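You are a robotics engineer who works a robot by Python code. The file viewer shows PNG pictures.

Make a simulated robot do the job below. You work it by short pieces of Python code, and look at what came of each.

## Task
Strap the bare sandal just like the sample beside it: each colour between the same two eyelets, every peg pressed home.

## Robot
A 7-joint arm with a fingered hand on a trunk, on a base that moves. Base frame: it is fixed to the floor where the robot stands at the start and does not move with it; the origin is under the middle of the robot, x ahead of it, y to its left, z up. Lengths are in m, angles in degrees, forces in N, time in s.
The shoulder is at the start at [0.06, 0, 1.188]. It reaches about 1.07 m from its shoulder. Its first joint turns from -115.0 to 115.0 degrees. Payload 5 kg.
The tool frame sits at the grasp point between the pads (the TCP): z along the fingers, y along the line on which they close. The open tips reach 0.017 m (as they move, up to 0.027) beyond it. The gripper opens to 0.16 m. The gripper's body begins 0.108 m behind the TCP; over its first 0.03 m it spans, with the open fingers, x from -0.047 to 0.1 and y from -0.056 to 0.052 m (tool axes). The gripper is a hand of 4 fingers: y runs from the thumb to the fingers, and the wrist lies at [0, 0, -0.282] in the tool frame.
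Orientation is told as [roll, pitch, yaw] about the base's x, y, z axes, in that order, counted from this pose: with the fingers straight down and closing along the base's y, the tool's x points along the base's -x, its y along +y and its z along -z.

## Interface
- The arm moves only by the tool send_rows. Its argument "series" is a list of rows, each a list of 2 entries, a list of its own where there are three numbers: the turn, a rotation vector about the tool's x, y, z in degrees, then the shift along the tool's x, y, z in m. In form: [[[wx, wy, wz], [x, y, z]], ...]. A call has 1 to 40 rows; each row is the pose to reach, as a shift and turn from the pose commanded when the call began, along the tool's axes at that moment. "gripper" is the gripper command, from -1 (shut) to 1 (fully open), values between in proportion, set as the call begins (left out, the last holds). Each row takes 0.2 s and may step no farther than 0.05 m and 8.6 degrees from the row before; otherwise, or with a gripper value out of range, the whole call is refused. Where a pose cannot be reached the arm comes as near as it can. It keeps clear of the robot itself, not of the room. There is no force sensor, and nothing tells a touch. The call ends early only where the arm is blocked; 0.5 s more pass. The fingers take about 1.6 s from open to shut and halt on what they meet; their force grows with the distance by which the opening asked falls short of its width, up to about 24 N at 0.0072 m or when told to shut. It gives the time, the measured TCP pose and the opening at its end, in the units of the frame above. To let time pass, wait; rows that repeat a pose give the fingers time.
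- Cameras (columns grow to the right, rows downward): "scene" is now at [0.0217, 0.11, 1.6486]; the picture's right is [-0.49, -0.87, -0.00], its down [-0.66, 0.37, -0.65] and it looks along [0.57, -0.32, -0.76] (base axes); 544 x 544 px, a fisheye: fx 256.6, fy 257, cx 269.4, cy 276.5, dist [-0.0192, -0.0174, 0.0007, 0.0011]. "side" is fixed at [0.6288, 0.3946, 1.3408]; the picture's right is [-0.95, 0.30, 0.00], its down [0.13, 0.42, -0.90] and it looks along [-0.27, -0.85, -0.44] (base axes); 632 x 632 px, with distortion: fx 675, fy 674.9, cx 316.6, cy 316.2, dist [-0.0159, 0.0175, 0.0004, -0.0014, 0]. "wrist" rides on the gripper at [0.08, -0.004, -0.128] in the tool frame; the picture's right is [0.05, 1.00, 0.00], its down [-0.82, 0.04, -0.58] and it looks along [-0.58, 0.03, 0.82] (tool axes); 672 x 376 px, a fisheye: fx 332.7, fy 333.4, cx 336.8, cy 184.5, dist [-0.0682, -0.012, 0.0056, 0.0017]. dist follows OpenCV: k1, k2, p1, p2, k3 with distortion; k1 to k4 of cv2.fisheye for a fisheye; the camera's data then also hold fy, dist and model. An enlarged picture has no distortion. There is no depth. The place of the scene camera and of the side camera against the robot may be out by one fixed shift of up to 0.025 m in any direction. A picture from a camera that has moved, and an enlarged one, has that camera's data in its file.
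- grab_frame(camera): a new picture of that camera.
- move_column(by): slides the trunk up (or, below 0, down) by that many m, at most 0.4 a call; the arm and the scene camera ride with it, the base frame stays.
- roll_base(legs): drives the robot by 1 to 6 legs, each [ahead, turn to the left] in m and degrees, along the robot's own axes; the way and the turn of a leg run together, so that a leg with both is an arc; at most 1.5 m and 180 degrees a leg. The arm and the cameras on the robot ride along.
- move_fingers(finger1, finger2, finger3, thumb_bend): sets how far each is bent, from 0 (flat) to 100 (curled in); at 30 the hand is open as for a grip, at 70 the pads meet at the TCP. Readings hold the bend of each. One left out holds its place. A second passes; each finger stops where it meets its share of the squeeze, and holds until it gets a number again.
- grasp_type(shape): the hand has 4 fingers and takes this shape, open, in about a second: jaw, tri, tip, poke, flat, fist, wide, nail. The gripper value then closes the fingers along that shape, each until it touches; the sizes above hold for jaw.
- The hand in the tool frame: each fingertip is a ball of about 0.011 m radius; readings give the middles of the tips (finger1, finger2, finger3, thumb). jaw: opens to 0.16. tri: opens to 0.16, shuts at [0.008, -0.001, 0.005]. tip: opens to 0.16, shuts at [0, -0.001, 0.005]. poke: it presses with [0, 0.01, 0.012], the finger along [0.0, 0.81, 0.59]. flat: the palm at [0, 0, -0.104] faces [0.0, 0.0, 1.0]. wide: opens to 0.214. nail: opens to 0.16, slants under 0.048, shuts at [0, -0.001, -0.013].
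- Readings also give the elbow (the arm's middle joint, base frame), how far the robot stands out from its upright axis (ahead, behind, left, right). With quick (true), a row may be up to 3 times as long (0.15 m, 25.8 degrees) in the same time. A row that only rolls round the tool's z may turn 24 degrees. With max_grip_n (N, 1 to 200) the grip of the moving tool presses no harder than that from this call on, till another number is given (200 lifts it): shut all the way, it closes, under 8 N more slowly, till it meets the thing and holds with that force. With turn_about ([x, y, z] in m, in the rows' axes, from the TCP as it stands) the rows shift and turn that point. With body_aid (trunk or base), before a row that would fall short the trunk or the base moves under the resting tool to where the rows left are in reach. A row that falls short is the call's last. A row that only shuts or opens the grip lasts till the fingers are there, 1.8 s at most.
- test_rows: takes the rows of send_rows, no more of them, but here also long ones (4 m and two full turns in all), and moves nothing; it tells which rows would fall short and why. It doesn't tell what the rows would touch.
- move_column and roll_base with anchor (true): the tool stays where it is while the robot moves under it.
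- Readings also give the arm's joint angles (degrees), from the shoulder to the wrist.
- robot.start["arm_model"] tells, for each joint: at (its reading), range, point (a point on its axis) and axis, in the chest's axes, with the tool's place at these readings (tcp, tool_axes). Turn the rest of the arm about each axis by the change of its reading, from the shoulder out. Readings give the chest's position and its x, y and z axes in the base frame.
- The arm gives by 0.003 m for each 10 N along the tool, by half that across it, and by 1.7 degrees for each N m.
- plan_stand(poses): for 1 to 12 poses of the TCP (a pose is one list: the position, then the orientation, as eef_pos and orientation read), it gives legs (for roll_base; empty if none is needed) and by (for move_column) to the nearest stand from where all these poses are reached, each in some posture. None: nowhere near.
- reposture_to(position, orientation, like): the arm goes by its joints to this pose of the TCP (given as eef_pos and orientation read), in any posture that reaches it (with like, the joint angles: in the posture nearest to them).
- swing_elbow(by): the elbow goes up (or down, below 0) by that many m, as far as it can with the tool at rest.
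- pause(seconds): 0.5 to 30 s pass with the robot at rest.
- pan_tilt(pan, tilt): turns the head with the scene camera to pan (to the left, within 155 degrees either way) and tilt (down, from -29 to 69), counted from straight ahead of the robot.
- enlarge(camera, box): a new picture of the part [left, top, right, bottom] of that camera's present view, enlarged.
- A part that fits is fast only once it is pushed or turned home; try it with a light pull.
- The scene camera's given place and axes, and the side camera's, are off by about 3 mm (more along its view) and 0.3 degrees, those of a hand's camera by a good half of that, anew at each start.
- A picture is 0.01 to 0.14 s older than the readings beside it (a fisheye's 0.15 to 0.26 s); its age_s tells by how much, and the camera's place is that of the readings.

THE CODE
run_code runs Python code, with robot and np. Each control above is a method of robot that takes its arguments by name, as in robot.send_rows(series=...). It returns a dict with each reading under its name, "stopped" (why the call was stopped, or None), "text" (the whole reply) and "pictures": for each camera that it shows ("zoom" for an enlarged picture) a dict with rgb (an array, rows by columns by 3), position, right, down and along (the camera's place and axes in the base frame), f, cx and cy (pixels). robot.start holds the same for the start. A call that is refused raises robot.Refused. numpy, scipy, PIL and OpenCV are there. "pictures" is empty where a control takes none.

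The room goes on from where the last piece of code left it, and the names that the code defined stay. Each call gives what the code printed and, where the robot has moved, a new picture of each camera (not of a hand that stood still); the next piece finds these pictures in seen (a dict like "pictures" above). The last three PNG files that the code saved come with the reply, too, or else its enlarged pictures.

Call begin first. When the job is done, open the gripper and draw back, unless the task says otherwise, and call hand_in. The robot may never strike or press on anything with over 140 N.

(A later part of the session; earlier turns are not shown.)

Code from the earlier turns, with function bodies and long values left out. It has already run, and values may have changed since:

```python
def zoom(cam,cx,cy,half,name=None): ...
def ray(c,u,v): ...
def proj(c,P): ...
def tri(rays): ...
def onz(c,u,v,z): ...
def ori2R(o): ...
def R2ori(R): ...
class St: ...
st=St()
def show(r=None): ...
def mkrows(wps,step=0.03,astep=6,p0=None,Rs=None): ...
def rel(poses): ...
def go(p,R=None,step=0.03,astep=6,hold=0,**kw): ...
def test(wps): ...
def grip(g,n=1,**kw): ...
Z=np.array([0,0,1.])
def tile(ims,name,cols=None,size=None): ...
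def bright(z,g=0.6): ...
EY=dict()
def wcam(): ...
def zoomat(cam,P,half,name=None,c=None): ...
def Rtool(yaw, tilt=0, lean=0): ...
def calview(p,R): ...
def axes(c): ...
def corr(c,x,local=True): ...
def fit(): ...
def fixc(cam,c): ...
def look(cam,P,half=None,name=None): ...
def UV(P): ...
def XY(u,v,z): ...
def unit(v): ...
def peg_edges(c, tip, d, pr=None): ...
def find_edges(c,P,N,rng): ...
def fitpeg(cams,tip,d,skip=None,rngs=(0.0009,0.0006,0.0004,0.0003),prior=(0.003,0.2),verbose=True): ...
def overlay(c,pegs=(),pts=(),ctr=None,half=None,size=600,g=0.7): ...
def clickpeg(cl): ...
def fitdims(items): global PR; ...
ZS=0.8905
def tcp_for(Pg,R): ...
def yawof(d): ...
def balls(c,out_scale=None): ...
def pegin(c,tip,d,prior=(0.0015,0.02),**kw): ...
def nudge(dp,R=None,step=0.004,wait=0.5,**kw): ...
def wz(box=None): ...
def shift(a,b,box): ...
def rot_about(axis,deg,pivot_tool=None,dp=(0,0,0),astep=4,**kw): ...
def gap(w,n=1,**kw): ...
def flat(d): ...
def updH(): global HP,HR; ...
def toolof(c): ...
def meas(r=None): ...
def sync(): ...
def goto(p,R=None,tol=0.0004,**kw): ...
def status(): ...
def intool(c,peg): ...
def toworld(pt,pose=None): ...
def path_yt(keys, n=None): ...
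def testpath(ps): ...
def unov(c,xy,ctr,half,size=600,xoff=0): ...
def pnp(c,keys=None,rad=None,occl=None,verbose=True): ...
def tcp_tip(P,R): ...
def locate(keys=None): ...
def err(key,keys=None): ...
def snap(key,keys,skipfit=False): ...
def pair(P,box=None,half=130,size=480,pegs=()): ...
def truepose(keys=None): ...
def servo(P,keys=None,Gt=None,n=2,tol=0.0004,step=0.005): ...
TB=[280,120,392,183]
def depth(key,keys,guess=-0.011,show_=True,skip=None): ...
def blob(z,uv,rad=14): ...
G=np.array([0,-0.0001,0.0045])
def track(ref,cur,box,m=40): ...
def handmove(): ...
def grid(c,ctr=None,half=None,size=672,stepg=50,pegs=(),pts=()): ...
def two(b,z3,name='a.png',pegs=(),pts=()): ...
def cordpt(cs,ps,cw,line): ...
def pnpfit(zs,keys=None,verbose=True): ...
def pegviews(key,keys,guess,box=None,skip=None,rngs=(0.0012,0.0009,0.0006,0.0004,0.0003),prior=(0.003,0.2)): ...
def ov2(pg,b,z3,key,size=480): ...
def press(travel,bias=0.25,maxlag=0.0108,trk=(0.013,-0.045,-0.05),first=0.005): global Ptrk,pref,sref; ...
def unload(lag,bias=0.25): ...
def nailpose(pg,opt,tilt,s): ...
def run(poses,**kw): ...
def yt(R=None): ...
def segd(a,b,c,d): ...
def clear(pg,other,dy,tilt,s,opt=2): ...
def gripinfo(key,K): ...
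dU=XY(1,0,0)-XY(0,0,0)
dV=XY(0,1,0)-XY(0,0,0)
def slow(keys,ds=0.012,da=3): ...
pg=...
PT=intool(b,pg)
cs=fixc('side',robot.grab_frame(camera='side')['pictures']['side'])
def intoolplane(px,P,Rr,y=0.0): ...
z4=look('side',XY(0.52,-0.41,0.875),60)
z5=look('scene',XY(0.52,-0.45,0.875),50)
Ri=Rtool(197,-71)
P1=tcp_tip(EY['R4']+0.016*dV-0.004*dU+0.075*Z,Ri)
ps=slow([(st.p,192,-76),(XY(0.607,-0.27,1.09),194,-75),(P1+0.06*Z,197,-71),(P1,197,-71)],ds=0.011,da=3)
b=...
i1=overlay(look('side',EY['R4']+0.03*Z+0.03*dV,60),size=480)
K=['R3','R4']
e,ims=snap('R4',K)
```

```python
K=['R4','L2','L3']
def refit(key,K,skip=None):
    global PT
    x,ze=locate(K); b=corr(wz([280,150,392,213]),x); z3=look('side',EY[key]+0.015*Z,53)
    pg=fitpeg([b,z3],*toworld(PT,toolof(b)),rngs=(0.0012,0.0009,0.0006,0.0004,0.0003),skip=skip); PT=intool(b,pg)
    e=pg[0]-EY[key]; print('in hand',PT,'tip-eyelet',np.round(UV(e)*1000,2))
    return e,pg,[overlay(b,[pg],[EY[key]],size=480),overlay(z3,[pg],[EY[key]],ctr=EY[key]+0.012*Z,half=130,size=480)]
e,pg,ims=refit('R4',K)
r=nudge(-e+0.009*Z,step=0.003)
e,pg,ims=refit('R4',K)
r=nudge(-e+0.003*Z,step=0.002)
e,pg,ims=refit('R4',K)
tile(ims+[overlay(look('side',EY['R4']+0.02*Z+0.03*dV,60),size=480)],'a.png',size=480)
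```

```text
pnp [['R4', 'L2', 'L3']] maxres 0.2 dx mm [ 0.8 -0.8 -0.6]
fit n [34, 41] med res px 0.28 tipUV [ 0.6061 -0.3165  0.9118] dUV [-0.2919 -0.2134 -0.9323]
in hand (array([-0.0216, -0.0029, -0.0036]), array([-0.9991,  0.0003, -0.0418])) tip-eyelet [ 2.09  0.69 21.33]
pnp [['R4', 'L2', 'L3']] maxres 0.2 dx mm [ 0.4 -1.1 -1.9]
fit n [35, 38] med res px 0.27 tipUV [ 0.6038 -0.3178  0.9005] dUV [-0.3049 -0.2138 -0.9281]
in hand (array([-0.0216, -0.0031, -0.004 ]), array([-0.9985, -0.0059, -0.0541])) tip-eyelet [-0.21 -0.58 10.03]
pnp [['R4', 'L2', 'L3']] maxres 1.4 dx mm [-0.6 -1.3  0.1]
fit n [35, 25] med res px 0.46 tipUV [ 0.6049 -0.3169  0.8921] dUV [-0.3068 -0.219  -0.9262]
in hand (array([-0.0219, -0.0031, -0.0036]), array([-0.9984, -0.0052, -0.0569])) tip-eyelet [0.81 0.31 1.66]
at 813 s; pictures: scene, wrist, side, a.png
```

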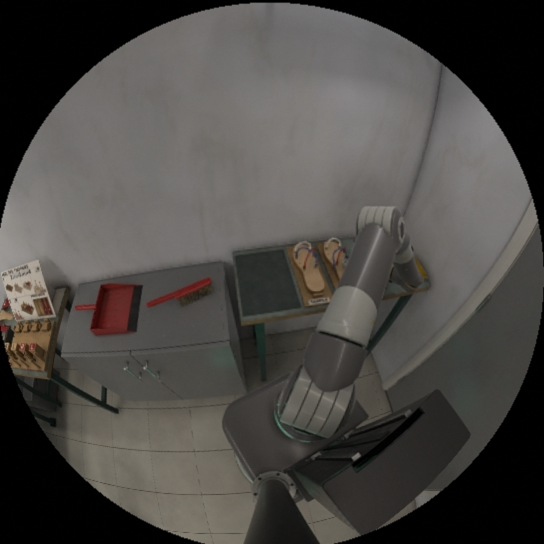

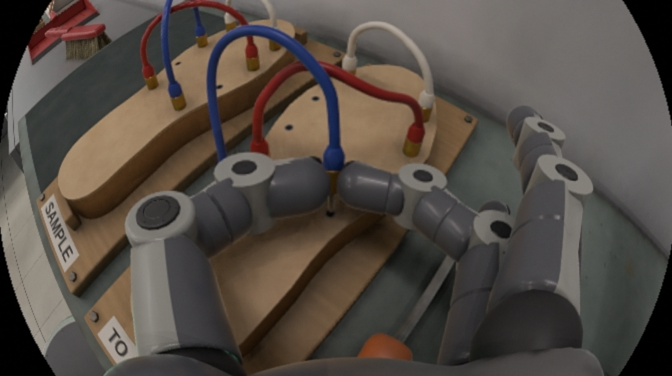

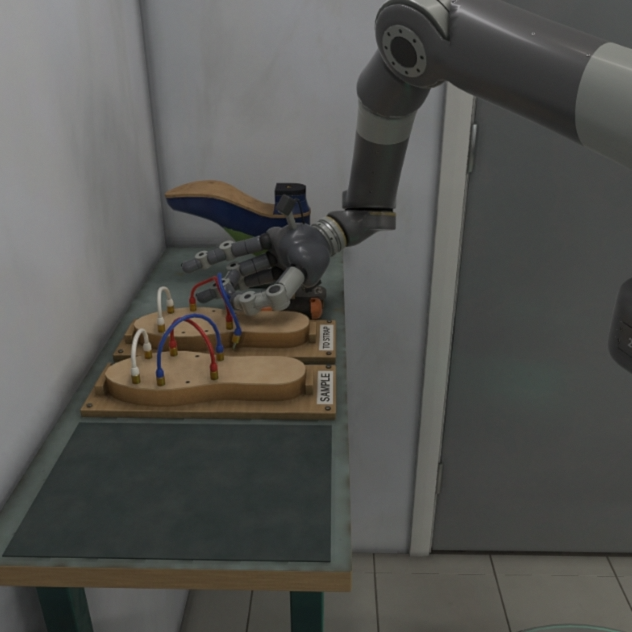

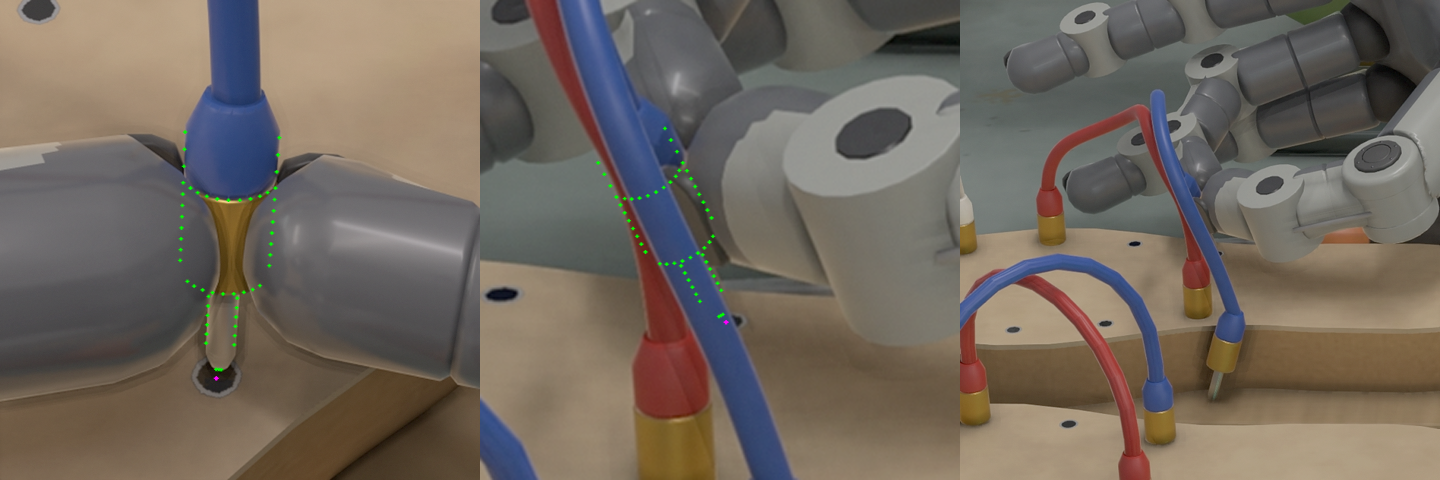

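```python
F=flat(st.R[:,2]); K2=['L2','L3']
r=nudge(-0.0012*dU-0.0005*dV-0.0012*Z,step=0.001)
r=nudge(-0.0022*Z,step=0.001)
gp,b=gripinfo('R4',K2); ims=[overlay(b,size=400)]
r=grip(-1,1,max_grip_n=6); st.last=robot.pause(seconds=0.5)
gp,b=gripinfo('R4',K2); ims.append(overlay(b,size=400))
r=nudge(-0.003*F+0.0003*Z,step=0.001)
gp,b=gripinfo('R4',K2); ims.append(overlay(b,size=400))
ims.append(overlay(look('side',EY['R4']+0.012*Z,53),ctr=EY['R4']+0.012*Z,half=130,size=400))
tile(ims,'a.png',size=400)
```

```text
pnp [['L2', 'L3']] maxres 0.2 dx mm [ 0.6 -1.1 -0.7]
grip-eyelet [ 6.3  5.1 19. ] cmd z 908.0
pnp [['L2', 'L3']] maxres 0.2 dx mm [ 0.6 -1.2 -0.7]
grip-eyelet [ 6.3  5.1 19. ] cmd z 908.0
pnp [['L3']] maxres 0.0 dx mm [-0.5 -0.6 -0.2]
grip-eyelet [ 4.4  4.3 19.5] cmd z 908.3
at 818 s; pictures: scene, wrist, side, a.png
```

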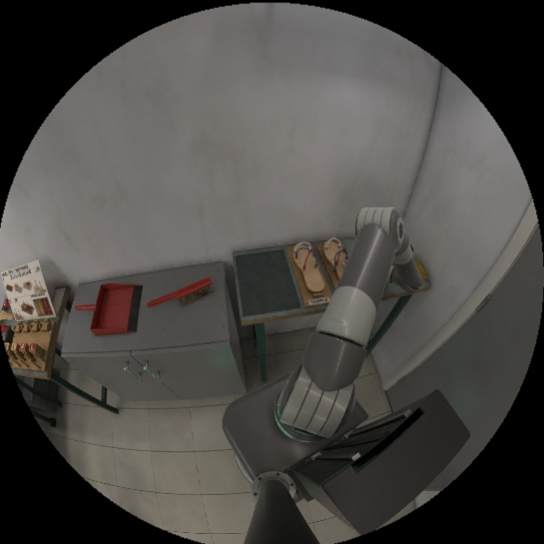

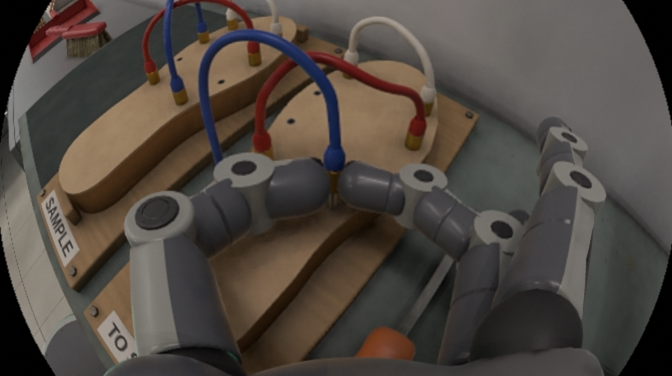

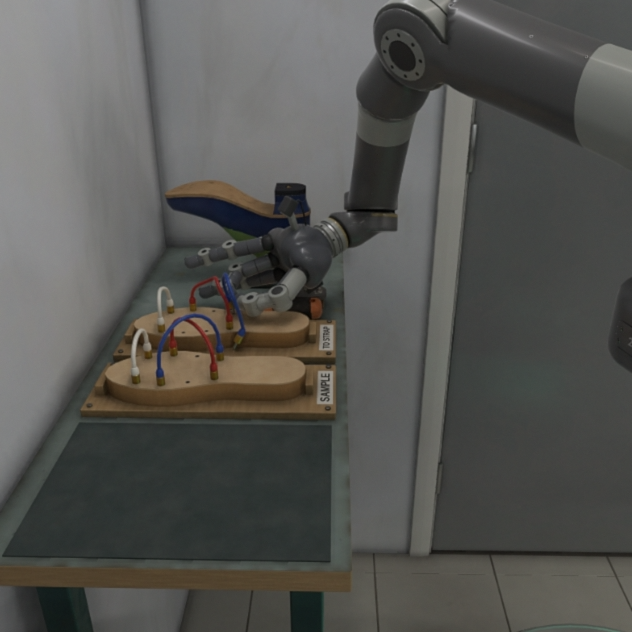

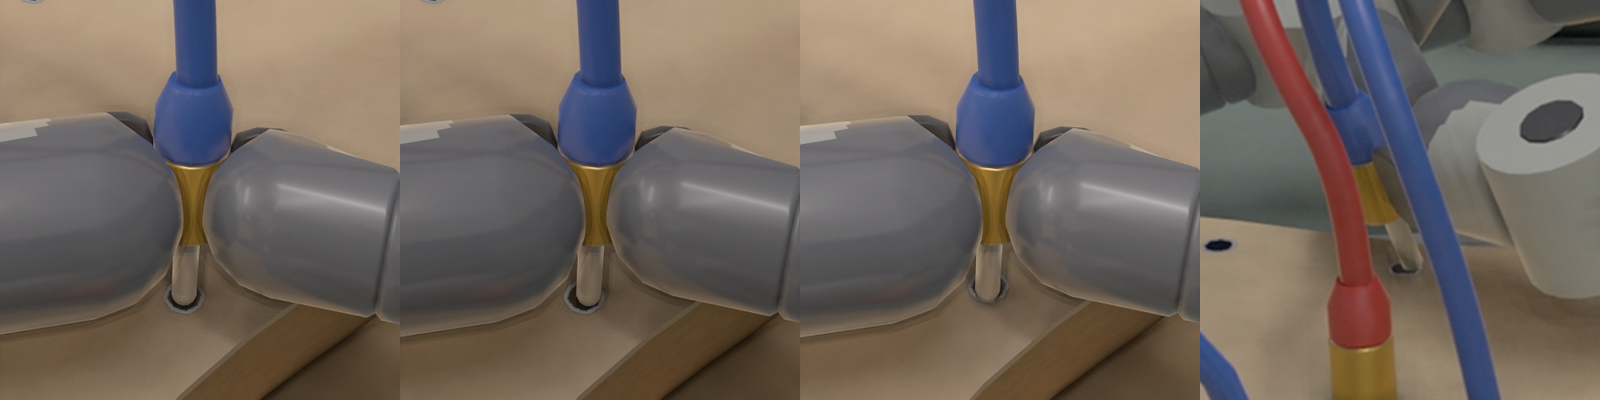

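```python
r=nudge(-0.0015*Z,step=0.001)
gp,b=gripinfo('R4',K2); ims=[overlay(b,size=400),overlay(look('side',EY['R4']+0.012*Z,53),ctr=EY['R4']+0.012*Z,half=100,size=400)]
r=nudge(-0.0022*F-0.0002*Z,step=0.001)
gp,b=gripinfo('R4',K2); ims+=[overlay(b,size=400),overlay(look('side',EY['R4']+0.012*Z,53),ctr=EY['R4']+0.012*Z,half=100,size=400)]
tile(ims,'a.png',size=400)
```

```text
pnp [['L2', 'L3']] maxres 0.2 dx mm [ 0.3 -1.7 -0.6]
grip-eyelet [ 4.4  3.7 18. ] cmd z 906.8
pnp [['L3']] maxres 0.0 dx mm [ 0.4 -0.7 -0.1]
grip-eyelet [ 2.5  2.6 17.6] cmd z 906.6
at 821 s; pictures: scene, wrist, side, a.png
```

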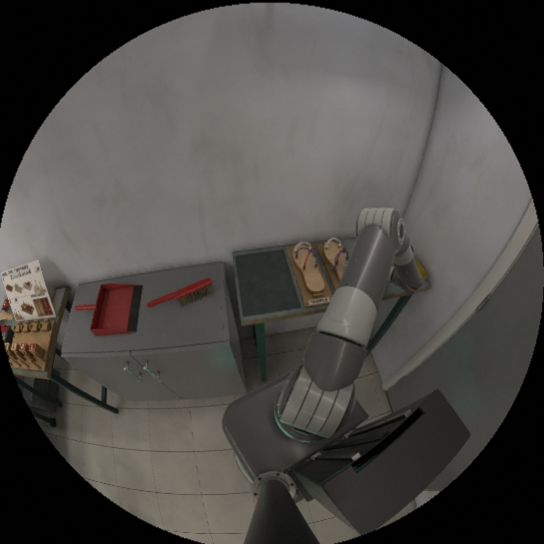

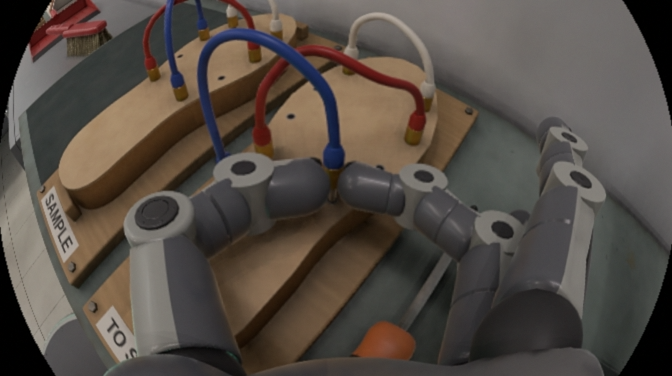

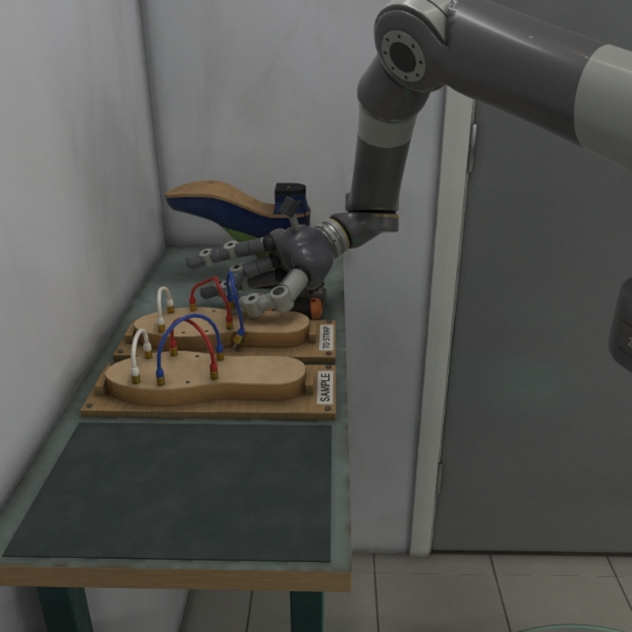

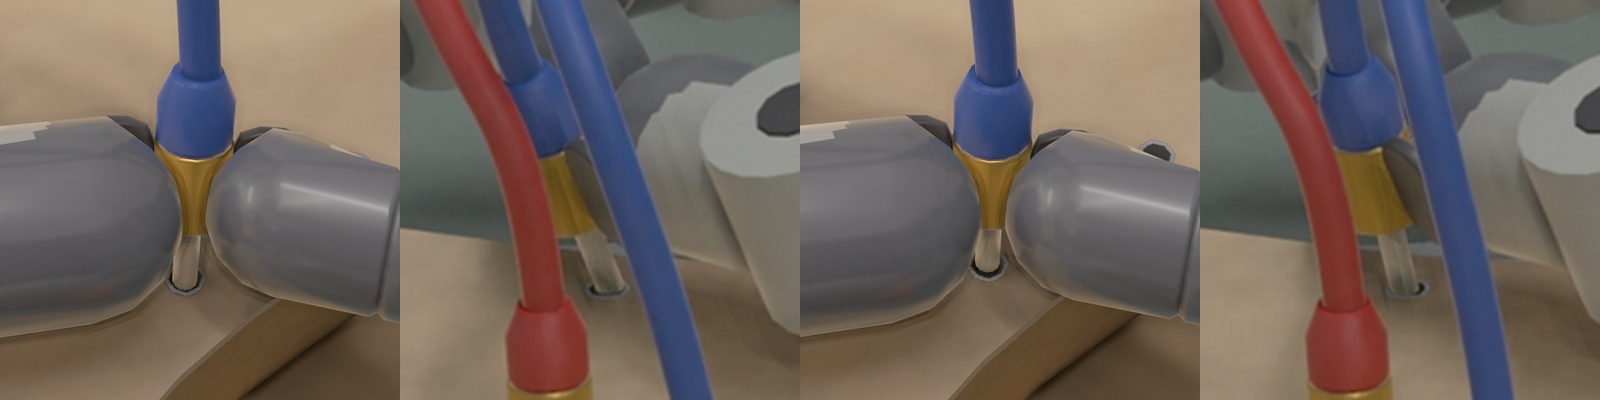

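```python
K3=['L2','L3','R3']
r=nudge(-0.0019*dU-0.0021*dV,step=0.001)
gp,b=gripinfo('R4',K3)
pv=np.array([0,-0.0031,-0.0022]); c_=st.p+st.R@pv; R1=Rtool(197,-68)
r=run([(c_-Rtool(197,-71+k)@pv,Rtool(197,-71+k)) for k in (1,2,3)]); st.last=robot.pause(seconds=0.5)
gp,b=gripinfo('R4',K3)
t0_=EY['R4']-0.0022*Z
pg,b,z3=pegviews('R4',K3,(t0_,unit(t0_-gp)),box=[280,150,392,213],skip=[('tip',)]*2); print(intool(b,pg))
tile([overlay(b,[pg],size=480),overlay(z3,[pg],ctr=EY['R4']+0.012*Z,half=100,size=480)],'a.png',size=480)
```

```text
pnp [['L3']] maxres 0.1 dx mm [ 0.1 -1.3 -0.3]
grip-eyelet [ 0.9  0.2 17.7] cmd z 906.6
pnp [['L3', 'R3']] maxres 0.2 dx mm [ 0.7 -0.7 -0.6]
grip-eyelet [ 0.2 -0.1 18. ] cmd z 906.5
pnp [['L3', 'R3']] maxres 0.2 dx mm [ 0.7 -0.7 -0.6]
fit n [28, 50] med res px 0.29 tipUV [ 0.6043 -0.3173  0.8886] dUV [-0.044  -0.0252 -0.9987]
tip-eyelet [ 0.23 -0.1  -1.91]
(array([-0.0185, -0.0031,  0.0052]), array([-0.9459, -0.0072,  0.3245]))
at 824 s; pictures: scene, wrist, side, a.png
```

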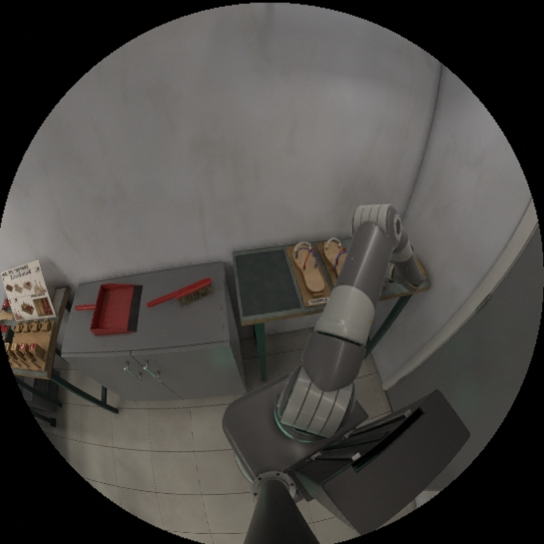

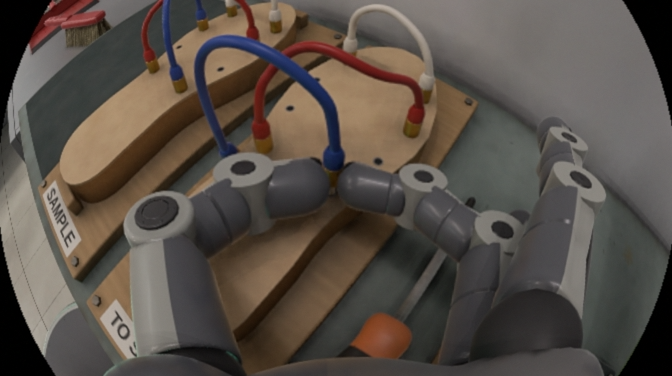

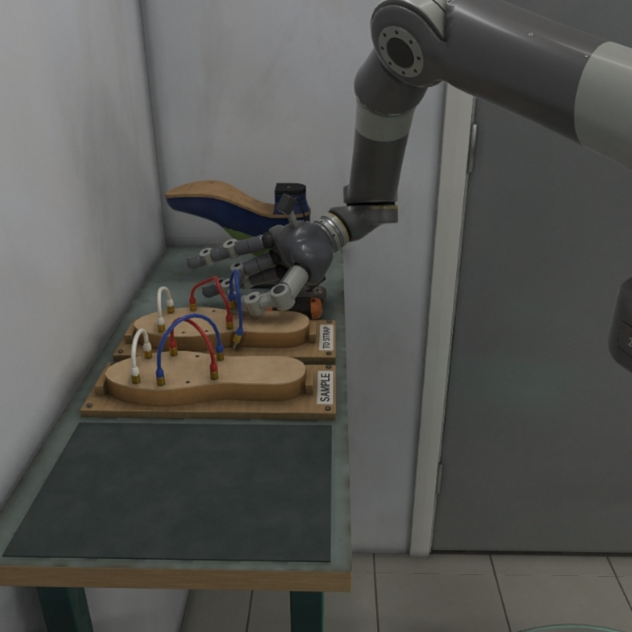

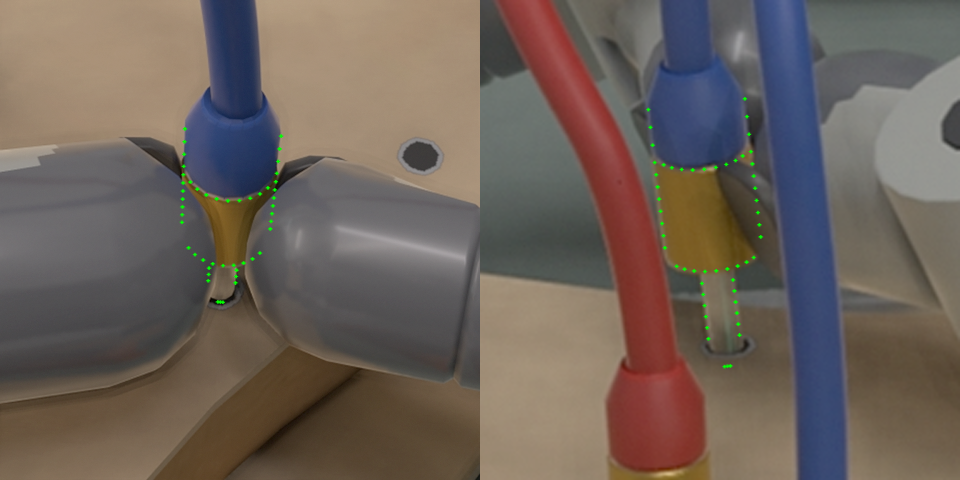

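```python
r=nudge(-0.0006*F,step=0.001)
r=grip(-1,1,max_grip_n=18); st.last=robot.pause(seconds=0.7); status()
ims=[]
for i in range(7):
    r=nudge(-0.0015*Z,step=0.001); gp,b=gripinfo('R4',K3)
    pg,b,z3=pegviews('R4',K3,(pg[0]-0.0008*Z,pg[1]),box=[280,150,392,213],skip=[('tip','pin'),('tip',)])
    ims.append(np.vstack([overlay(b,[pg],size=300),overlay(z3,[pg],ctr=EY['R4']+0.012*Z,half=100,size=300)])); print(st.last['orientation'],st.last['bend'])
    if gp[2]-ZS<0.0126 or np.degrees(np.arccos(-pg[1][2]))>8: break
tile(ims[-5:],'a.png',size=600)
```

```text
UV [ 0.6054 -0.3178  0.906 ] lag mm [-1.5 -2.1  1.7] ori [   0.5   68.1 -162.6] gap 0.0014 bend [27.0, 74.0, 27.0, 60.0] tips [-0.0003, 0.0098, -0.011] [-0.0004, -0.0163, -0.0142]
pnp [['L3', 'R3']] maxres 0.2 dx mm [ 0.2 -1.2 -1.3]
grip-eyelet [-0.7 -0.  17.3] cmd z 905.0
pnp [['L3', 'R3']] maxres 0.2 dx mm [ 0.2 -1.2 -1.3]
fit n [23, 51] med res px 0.28 tipUV [ 0.6038 -0.3164  0.8878] dUV [-0.0312 -0.003  -0.9995]
tip-eyelet [-0.26  0.8  -2.63]
[0.4, 68.1, -162.8] [27.0, 74.0, 27.0, 60.0]
pnp [['L2', 'L3', 'R3']] maxres 0.6 dx mm [ 1.  -1.3 -1. ]
grip-eyelet [-0.9 -0.2 16.6] cmd z 903.5
pnp [['L2', 'L3', 'R3']] maxres 0.6 dx mm [ 1.  -1.3 -1. ]
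fit n [24, 51] med res px 0.27 tipUV [ 0.604  -0.3169  0.8871] dUV [-0.0207 -0.0163 -0.9997]
tip-eyelet [-0.1   0.33 -3.35]
[0.5, 68.2, -162.7] [27.0, 74.0, 27.0, 60.0]
pnp [['L2', 'L3', 'R3']] maxres 0.3 dx mm [-0.3 -1.1 -0.8]
grip-eyelet [-1.  -0.5 15.6] cmd z 902.0
pnp [['L2', 'L3', 'R3']] maxres 0.3 dx mm [-0.3 -1.1 -0.8]
fit n [25, 49] med res px 0.3 tipUV [ 0.6041 -0.3172  0.8861] dUV [-0.0161 -0.0199 -0.9997]
tip-eyelet [-0.    0.02 -4.35]
[0.6, 68.2, -162.6] [27.0, 74.0, 27.0, 60.0]
pnp [['L2', 'L3', 'R3']] maxres 0.4 dx mm [ 0.9 -1.  -0.6]
grip-eyelet [-0.7 -0.5 13.5] cmd z 900.5
pnp [['L2', 'L3', 'R3']] maxres 0.4 dx mm [ 0.9 -1.  -0.6]
fit n [23, 47] med res px 0.29 tipUV [ 0.6039 -0.3171  0.884 ] dUV [-0.0344 -0.0211 -0.9992]
tip-eyelet [-0.16  0.09 -6.45]
[0.5, 68.2, -162.7] [27.0, 74.0, 27.0, 60.0]
pnp [['L2', 'L3', 'R3']] maxres 0.4 dx mm [ 0.8 -0.9 -0.1]
grip-eyelet [-1.  -0.7 12.9] cmd z 899.0
pnp [['L2', 'L3', 'R3']] maxres 0.4 dx mm [ 0.8 -0.9 -0.1]
fit n [24, 45] med res px 0.37 tipUV [ 0.6043 -0.3173  0.8833] dUV [-0.0089 -0.0226 -0.9997]
tip-eyelet [ 0.24 -0.14 -7.14]
[0.6, 68.2, -162.6] [27.0, 74.0, 27.0, 60.0]
pnp [['L2', 'L3', 'R3']] maxres 0.7 dx mm [ 1.  -0.6 -1.5]
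grip-eyelet [-0.9 -0.9 10.9] cmd z 897.5
pnp [['L2', 'L3', 'R3']] maxres 0.7 dx mm [ 1.  -0.5 -1.5]
fit n [22, 44] med res px 0.42 tipUV [ 0.6045 -0.3162  0.8826] dUV [ 0.0036  0.0349 -0.9994]
tip-eyelet [ 0.44  0.99 -7.89]
[0.5, 68.2, -162.7] [27.0, 74.0, 27.0, 60.0]
at 833 s; pictures: scene, wrist, side, a.png
```

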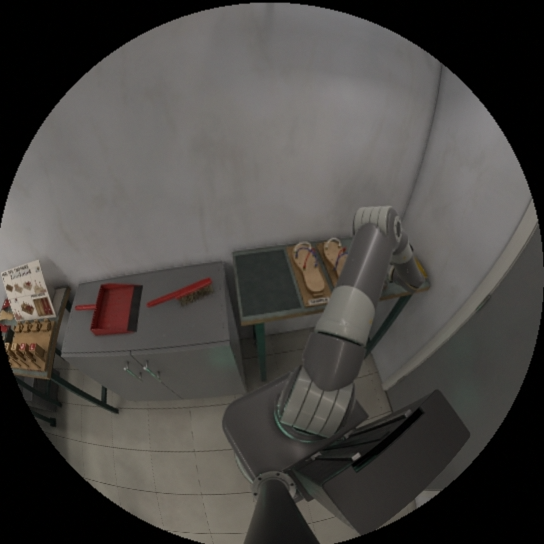

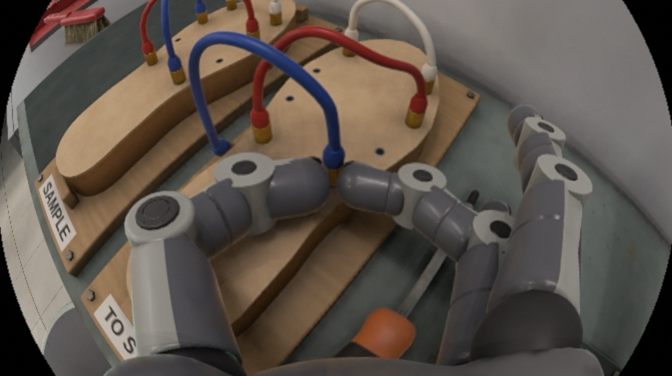

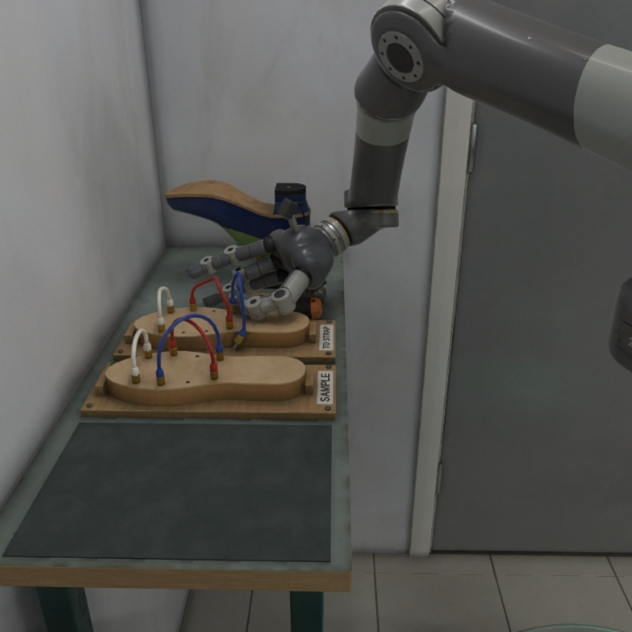

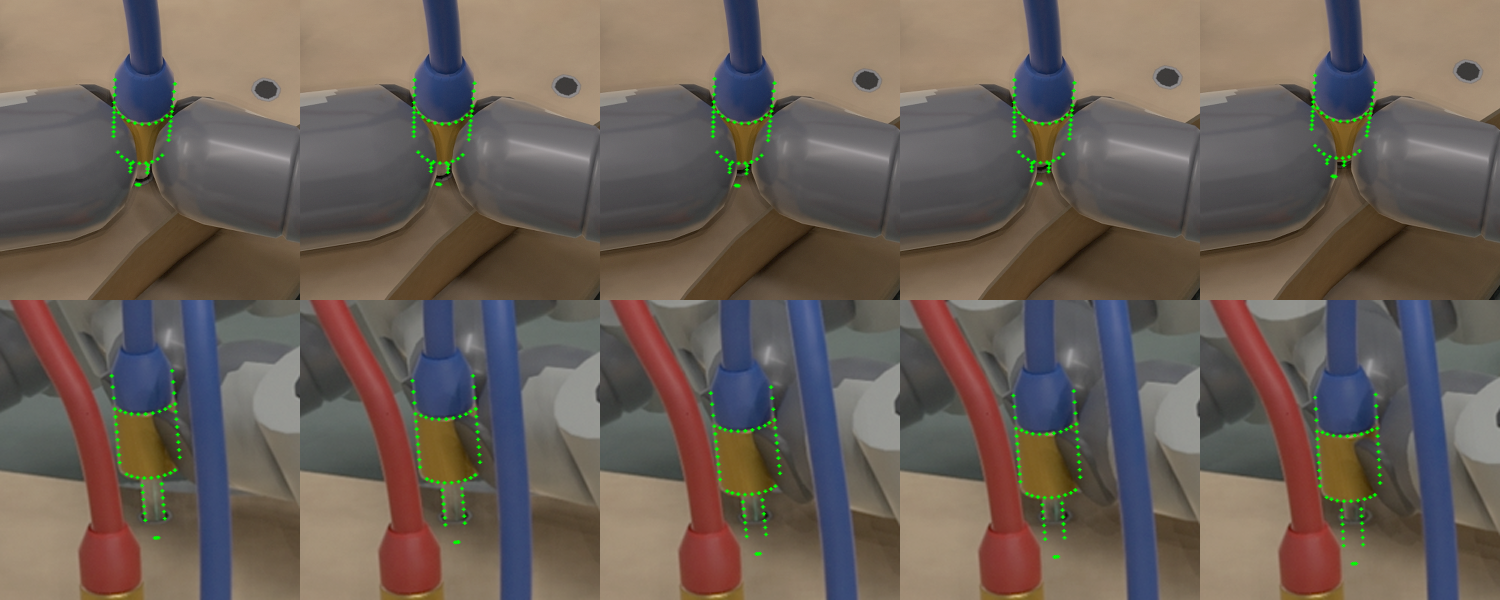

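```python
r=nudge(0.0018*Z,step=0.001)
r=gap(0.018,max_grip_n=5); status()
r=nudge(0.004*Z-0.002*F,step=0.002)
r=nudge(-0.024*F+0.008*Z,step=0.005)
r=nudge(-0.02*dU+0.004*dV+0.035*Z,step=0.01); status()
pg,ims=depth('R4',['R3','L3','L2'],guess=-0.0077)
tile(ims+[overlay(look('side',EY['R4']+0.02*Z+0.03*dV,60),size=480)],'a.png',size=400)
```

```text
UV [ 0.6067 -0.3186  0.899 ] lag mm [-2.7 -1.3  1.5] ori [   0.4   68.3 -162.8] gap 0.0182 bend [3.0, 71.0, 1.0, 56.0] tips [0.0002, 0.0191, -0.0126] [0.0005, -0.022, -0.0132]
UV [ 0.5653 -0.3295  0.9473] lag mm [-2.4 -1.7  0.3] ori [   0.2   68.1 -162.5] gap 0.0182 bend [3.0, 71.0, 1.0, 56.0] tips [0.0002, 0.0191, -0.0126] [0.0005, -0.022, -0.0132]
pnp [['R3', 'L3', 'L2']] maxres 0.4 dx mm [ 1.  -0.7 -0. ]
fit n [40, 40] med res px 0.3 tipUV [ 0.6028 -0.318   0.8826] dUV [-0.0684 -0.0313 -0.9972]
tip-eyelet [-1.2731 -0.8422 -7.8509]
at 842 s; pictures: scene, wrist, side, a.png
```

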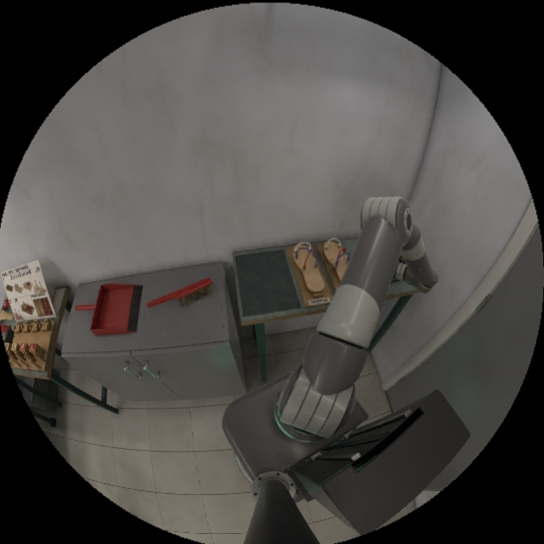

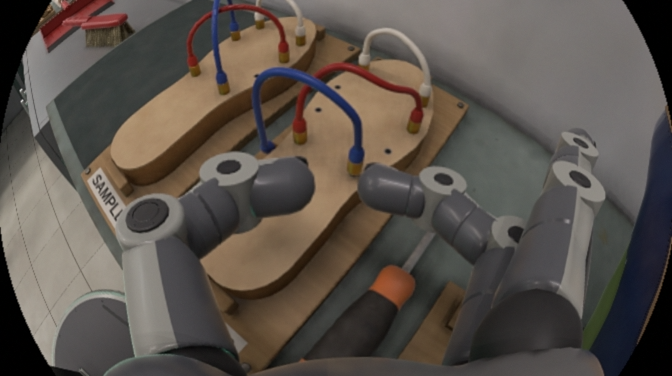

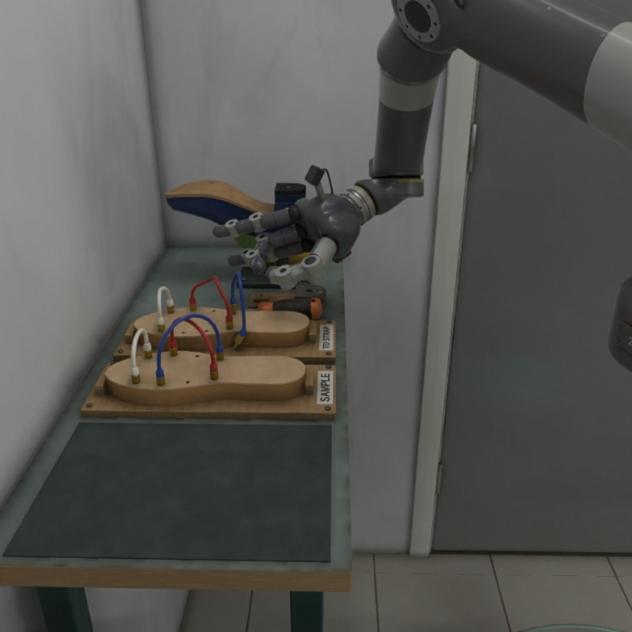

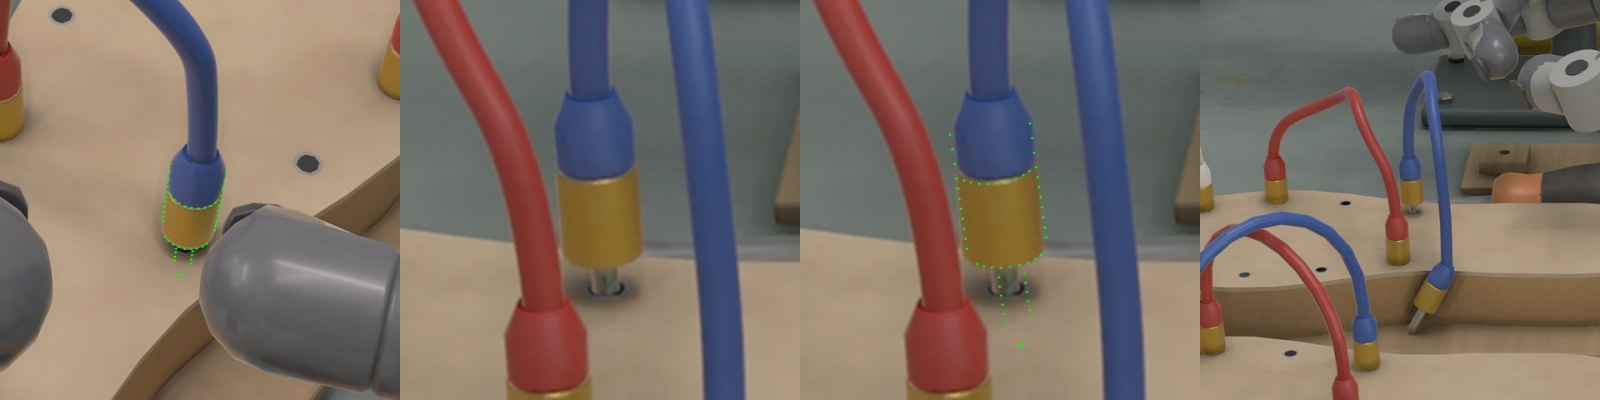

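```python
pR4=pg
ps=path_yt([(st.p,197,-68),(XY(0.555,-0.305,1.0),192,-58),(XY(0.55,-0.29,1.04),188,-40)])
if testpath(ps):
    r=run(ps); r=robot.grasp_type(shape='tip'); st.last=r; r=gap(0.016,max_grip_n=200); status(); print(st.last['elbow'])
    Rq=Rtool(190,-40); F=flat(Rq[:,2])
    Pg=pR4[0]-(0.013+0.0215)*pR4[1]; print(UV(Pg))
    ps=mkrows([(tcp_for(Pg-0.05*F+0.05*Z,Rq),Rq),(tcp_for(Pg-0.036*F+0.012*Z,Rq),Rq),(tcp_for(Pg-0.022*F+0.003*Z,Rq),Rq)],0.012,5)
    if testpath(ps):
        r=run(ps); st.last=robot.pause(seconds=0.5); status()
        b=wz([200,40,470,310]); z3=look('side',EY['R4']+0.03*Z,53)
        two(b,z3,'a.png',pts=[EY[k] for k in ['L2','L3','R3']]+[Pg])
```

```text
every row is in reach
fingertips at the last pose, as now bent (base frame): [[0.456, -0.572, 1.068], [0.419, -0.473, 1.048], [0.409, -0.582, 1.032], [0.412, -0.433, 1.049]]
UV [ 0.5486 -0.29    1.0399] lag mm [-0.9 -1.2  1.4] ori [   0.3   40.  -171.7] gap 0.0163 bend [5.0, 66.0, 1.0, 66.0] tips [-0.0004, 0.0179, 0.0059] [0.0002, -0.0203, 0.0042]
[0.3118, -0.1326, 1.4379]
[ 0.6051 -0.317   0.917 ]
every row is in reach
fingertips at the last pose, as now bent (base frame): [[0.48, -0.616, 0.95], [0.45, -0.519, 0.918], [0.433, -0.63, 0.915], [0.442, -0.48, 0.92]]
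UV [ 0.5836 -0.3285  0.9247] lag mm [-2.5 -1.8  0.1] ori [  -0.1   40.  -170.2] gap 0.0163 bend [5.0, 66.0, 1.0, 66.0] tips [-0.0004, 0.0179, 0.0059] [0.0002, -0.0203, 0.0042]
at 854 s; pictures: scene, wrist, side, a.png
```

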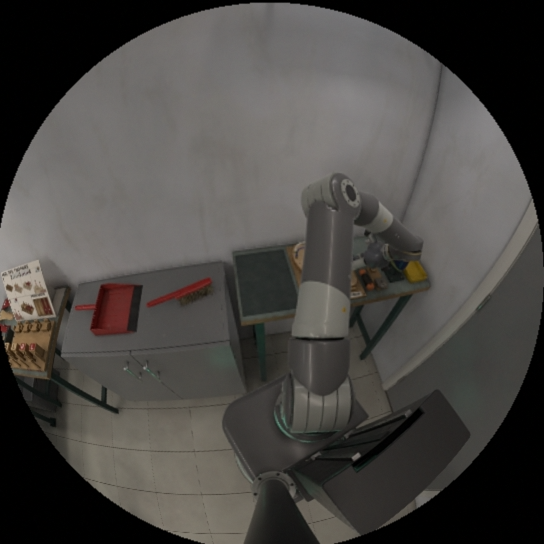

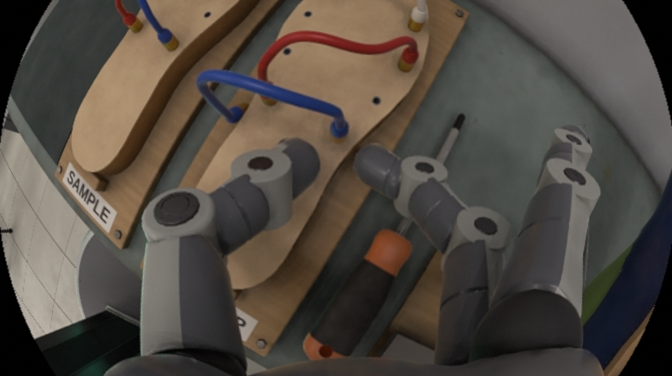

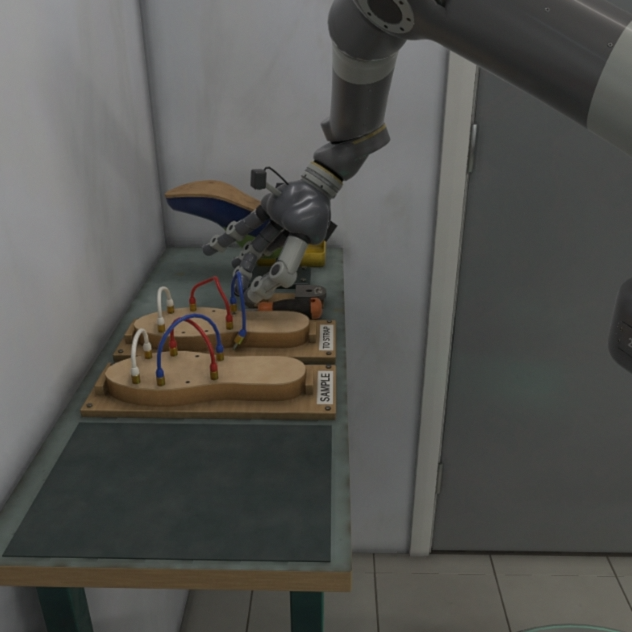

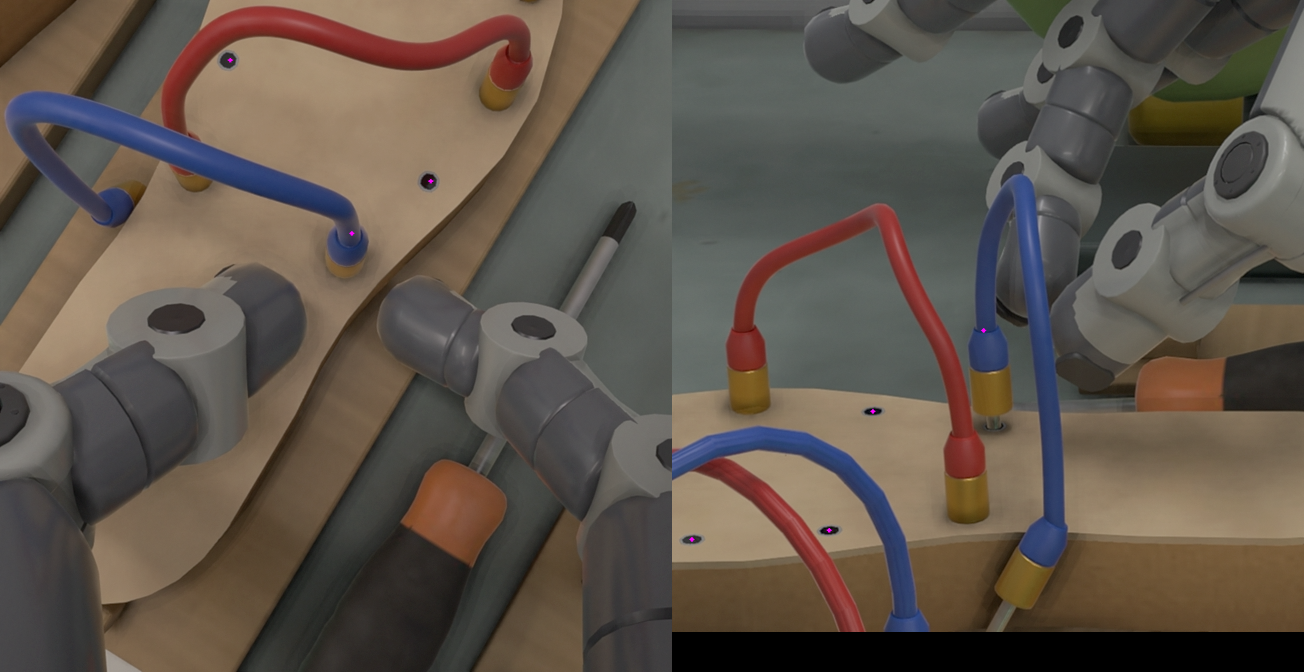

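```python
Pg=XY(0.6045,-0.3173,0.917); K=['L2','L3','R3']
(p,R),x=truepose(K); e=Pg-(p+R@G); print(UV(e)*1000)
r=nudge(e-0.003*F,step=0.005)
x=servo(Pg,K)
tile(pair(Pg,TB),'a.png',size=480)
```

```text
pnp [['L2', 'L3', 'R3']] maxres 0.3 dx mm [ 0.5 -0.2  0.1]
[17.9429 10.0632 -4.1289]
pnp [['L2', 'R3']] maxres 0.1 dx mm [-0.1 -0.1 -0.9]
servo err [ 3.15  1.91 -0.02]
pnp [['L2', 'R3']] maxres 0.1 dx mm [-0.  -0.6 -1.1]
servo err [-0.49  0.26  0.05]
pnp [['L2', 'R3']] maxres 0.1 dx mm [-0.1 -0.5 -1.2]
servo err [-0.44  0.35 -0.02]
at 857 s; pictures: scene, wrist, side, a.png
```

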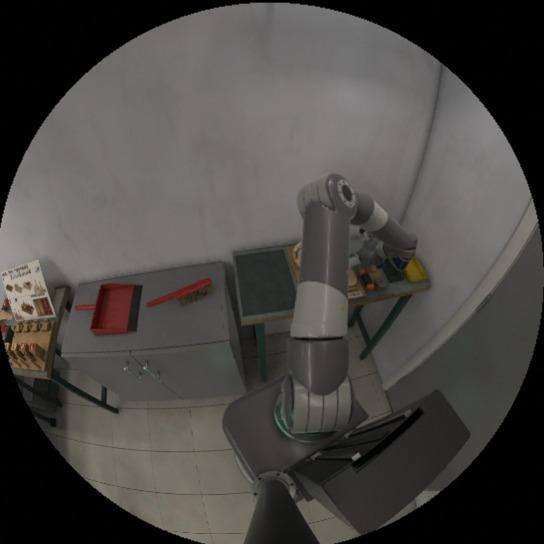

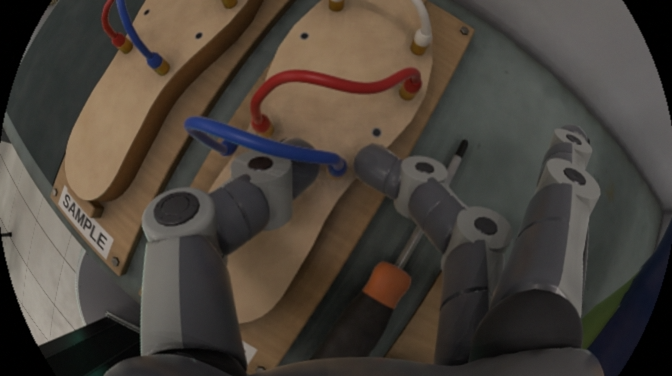

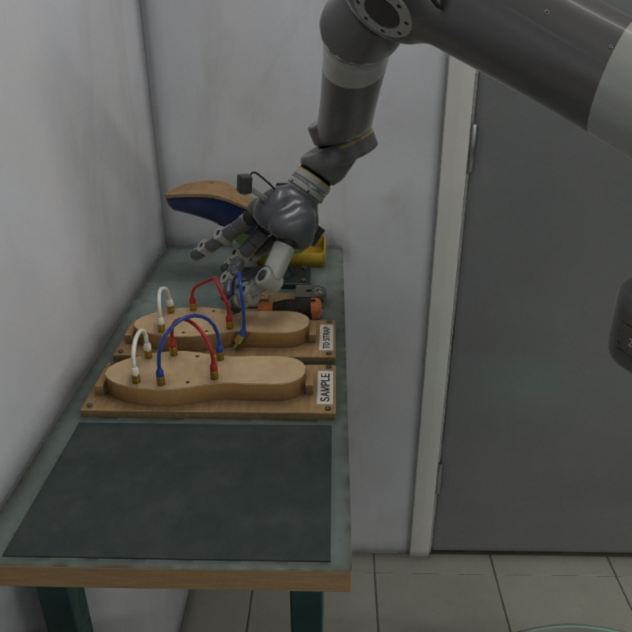

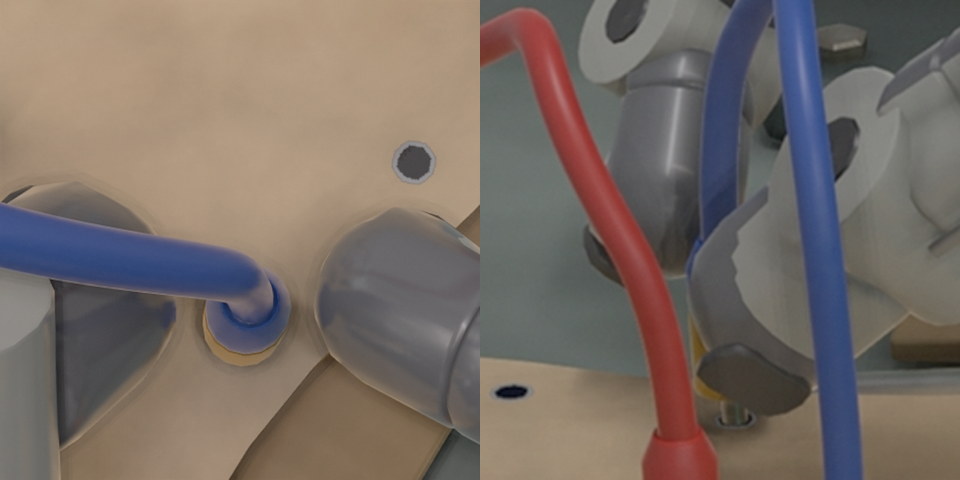

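```python
r=grip(-1,1,max_grip_n=200); r=robot.pause(seconds=0.5); print(r['bend'],r['finger_gap'])
r=robot.move_fingers(finger1=0,finger3=0); st.last=r; status()
if r['bend'][2]>5: r=robot.move_fingers(finger3=0); st.last=r; status()
i1=pair(Pg,TB)
lag=press(0.0062); print(st.last['fingertips'],st.last['bend'])
tile(i1+[overlay(look('side',Pg,53),ctr=Pg,half=130,size=480)],'a.png',size=480)
```

```text
[18.0, 70.0, 23.0, 68.0] 0.0058
UV [ 0.6022 -0.3196  0.9193] lag mm [-3.1  0.1  1.4] ori [  -0.    40.  -170.1] gap 0.1061 bend [19.0, 70.0, 1.0, 68.0] tips [0.0006, 0.0109, 0.0069] [-0.0003, -0.0143, 0.0031]
cmd mm [ 0.8  0.4 -5. ] seen (u,z) mm [-0.05 -1.58] 0.99 ori [0.2, 40.2, -170.0] gap 0.1058
cmd mm [ 1.   0.5 -6.5] seen (u,z) mm [ 0.02 -2.52] 0.98 ori [0.3, 40.3, -170.0] gap 0.1057
cmd mm [ 1.1  0.6 -8. ] seen (u,z) mm [-0.21 -2.91] 0.99 ori [0.3, 40.3, -170.0] gap 0.1057
cmd mm [ 1.3  0.7 -9.5] seen (u,z) mm [ 0.22 -5.91] 0.98 ori [0.3, 40.2, -170.0] gap 0.1055
cmd mm [  1.    0.6 -11. ] seen (u,z) mm [-0.06 -6.99] 0.98 ori [0.3, 40.3, -170.0] gap 0.1055
cmd mm [  1.1   0.6 -12.5] seen (u,z) mm [-0.03 -7.21] 0.99 ori [0.3, 40.3, -170.0] gap 0.1055
cmd mm [  1.4   0.8 -14. ] seen (u,z) mm [-0.02 -7.44] 0.99 ori [0.3, 40.5, -169.9] gap 0.1054
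seated? lag 6.6
[[0.0292, 0.1014, 0.002], [-0.0003, 0.0109, 0.0053], [-0.0302, 0.1221, -0.0123], [0.0003, -0.0144, 0.0025]] [19.0, 70.0, 3.0, 68.0]
at 869 s; pictures: scene, wrist, side, b.png, a.png
```

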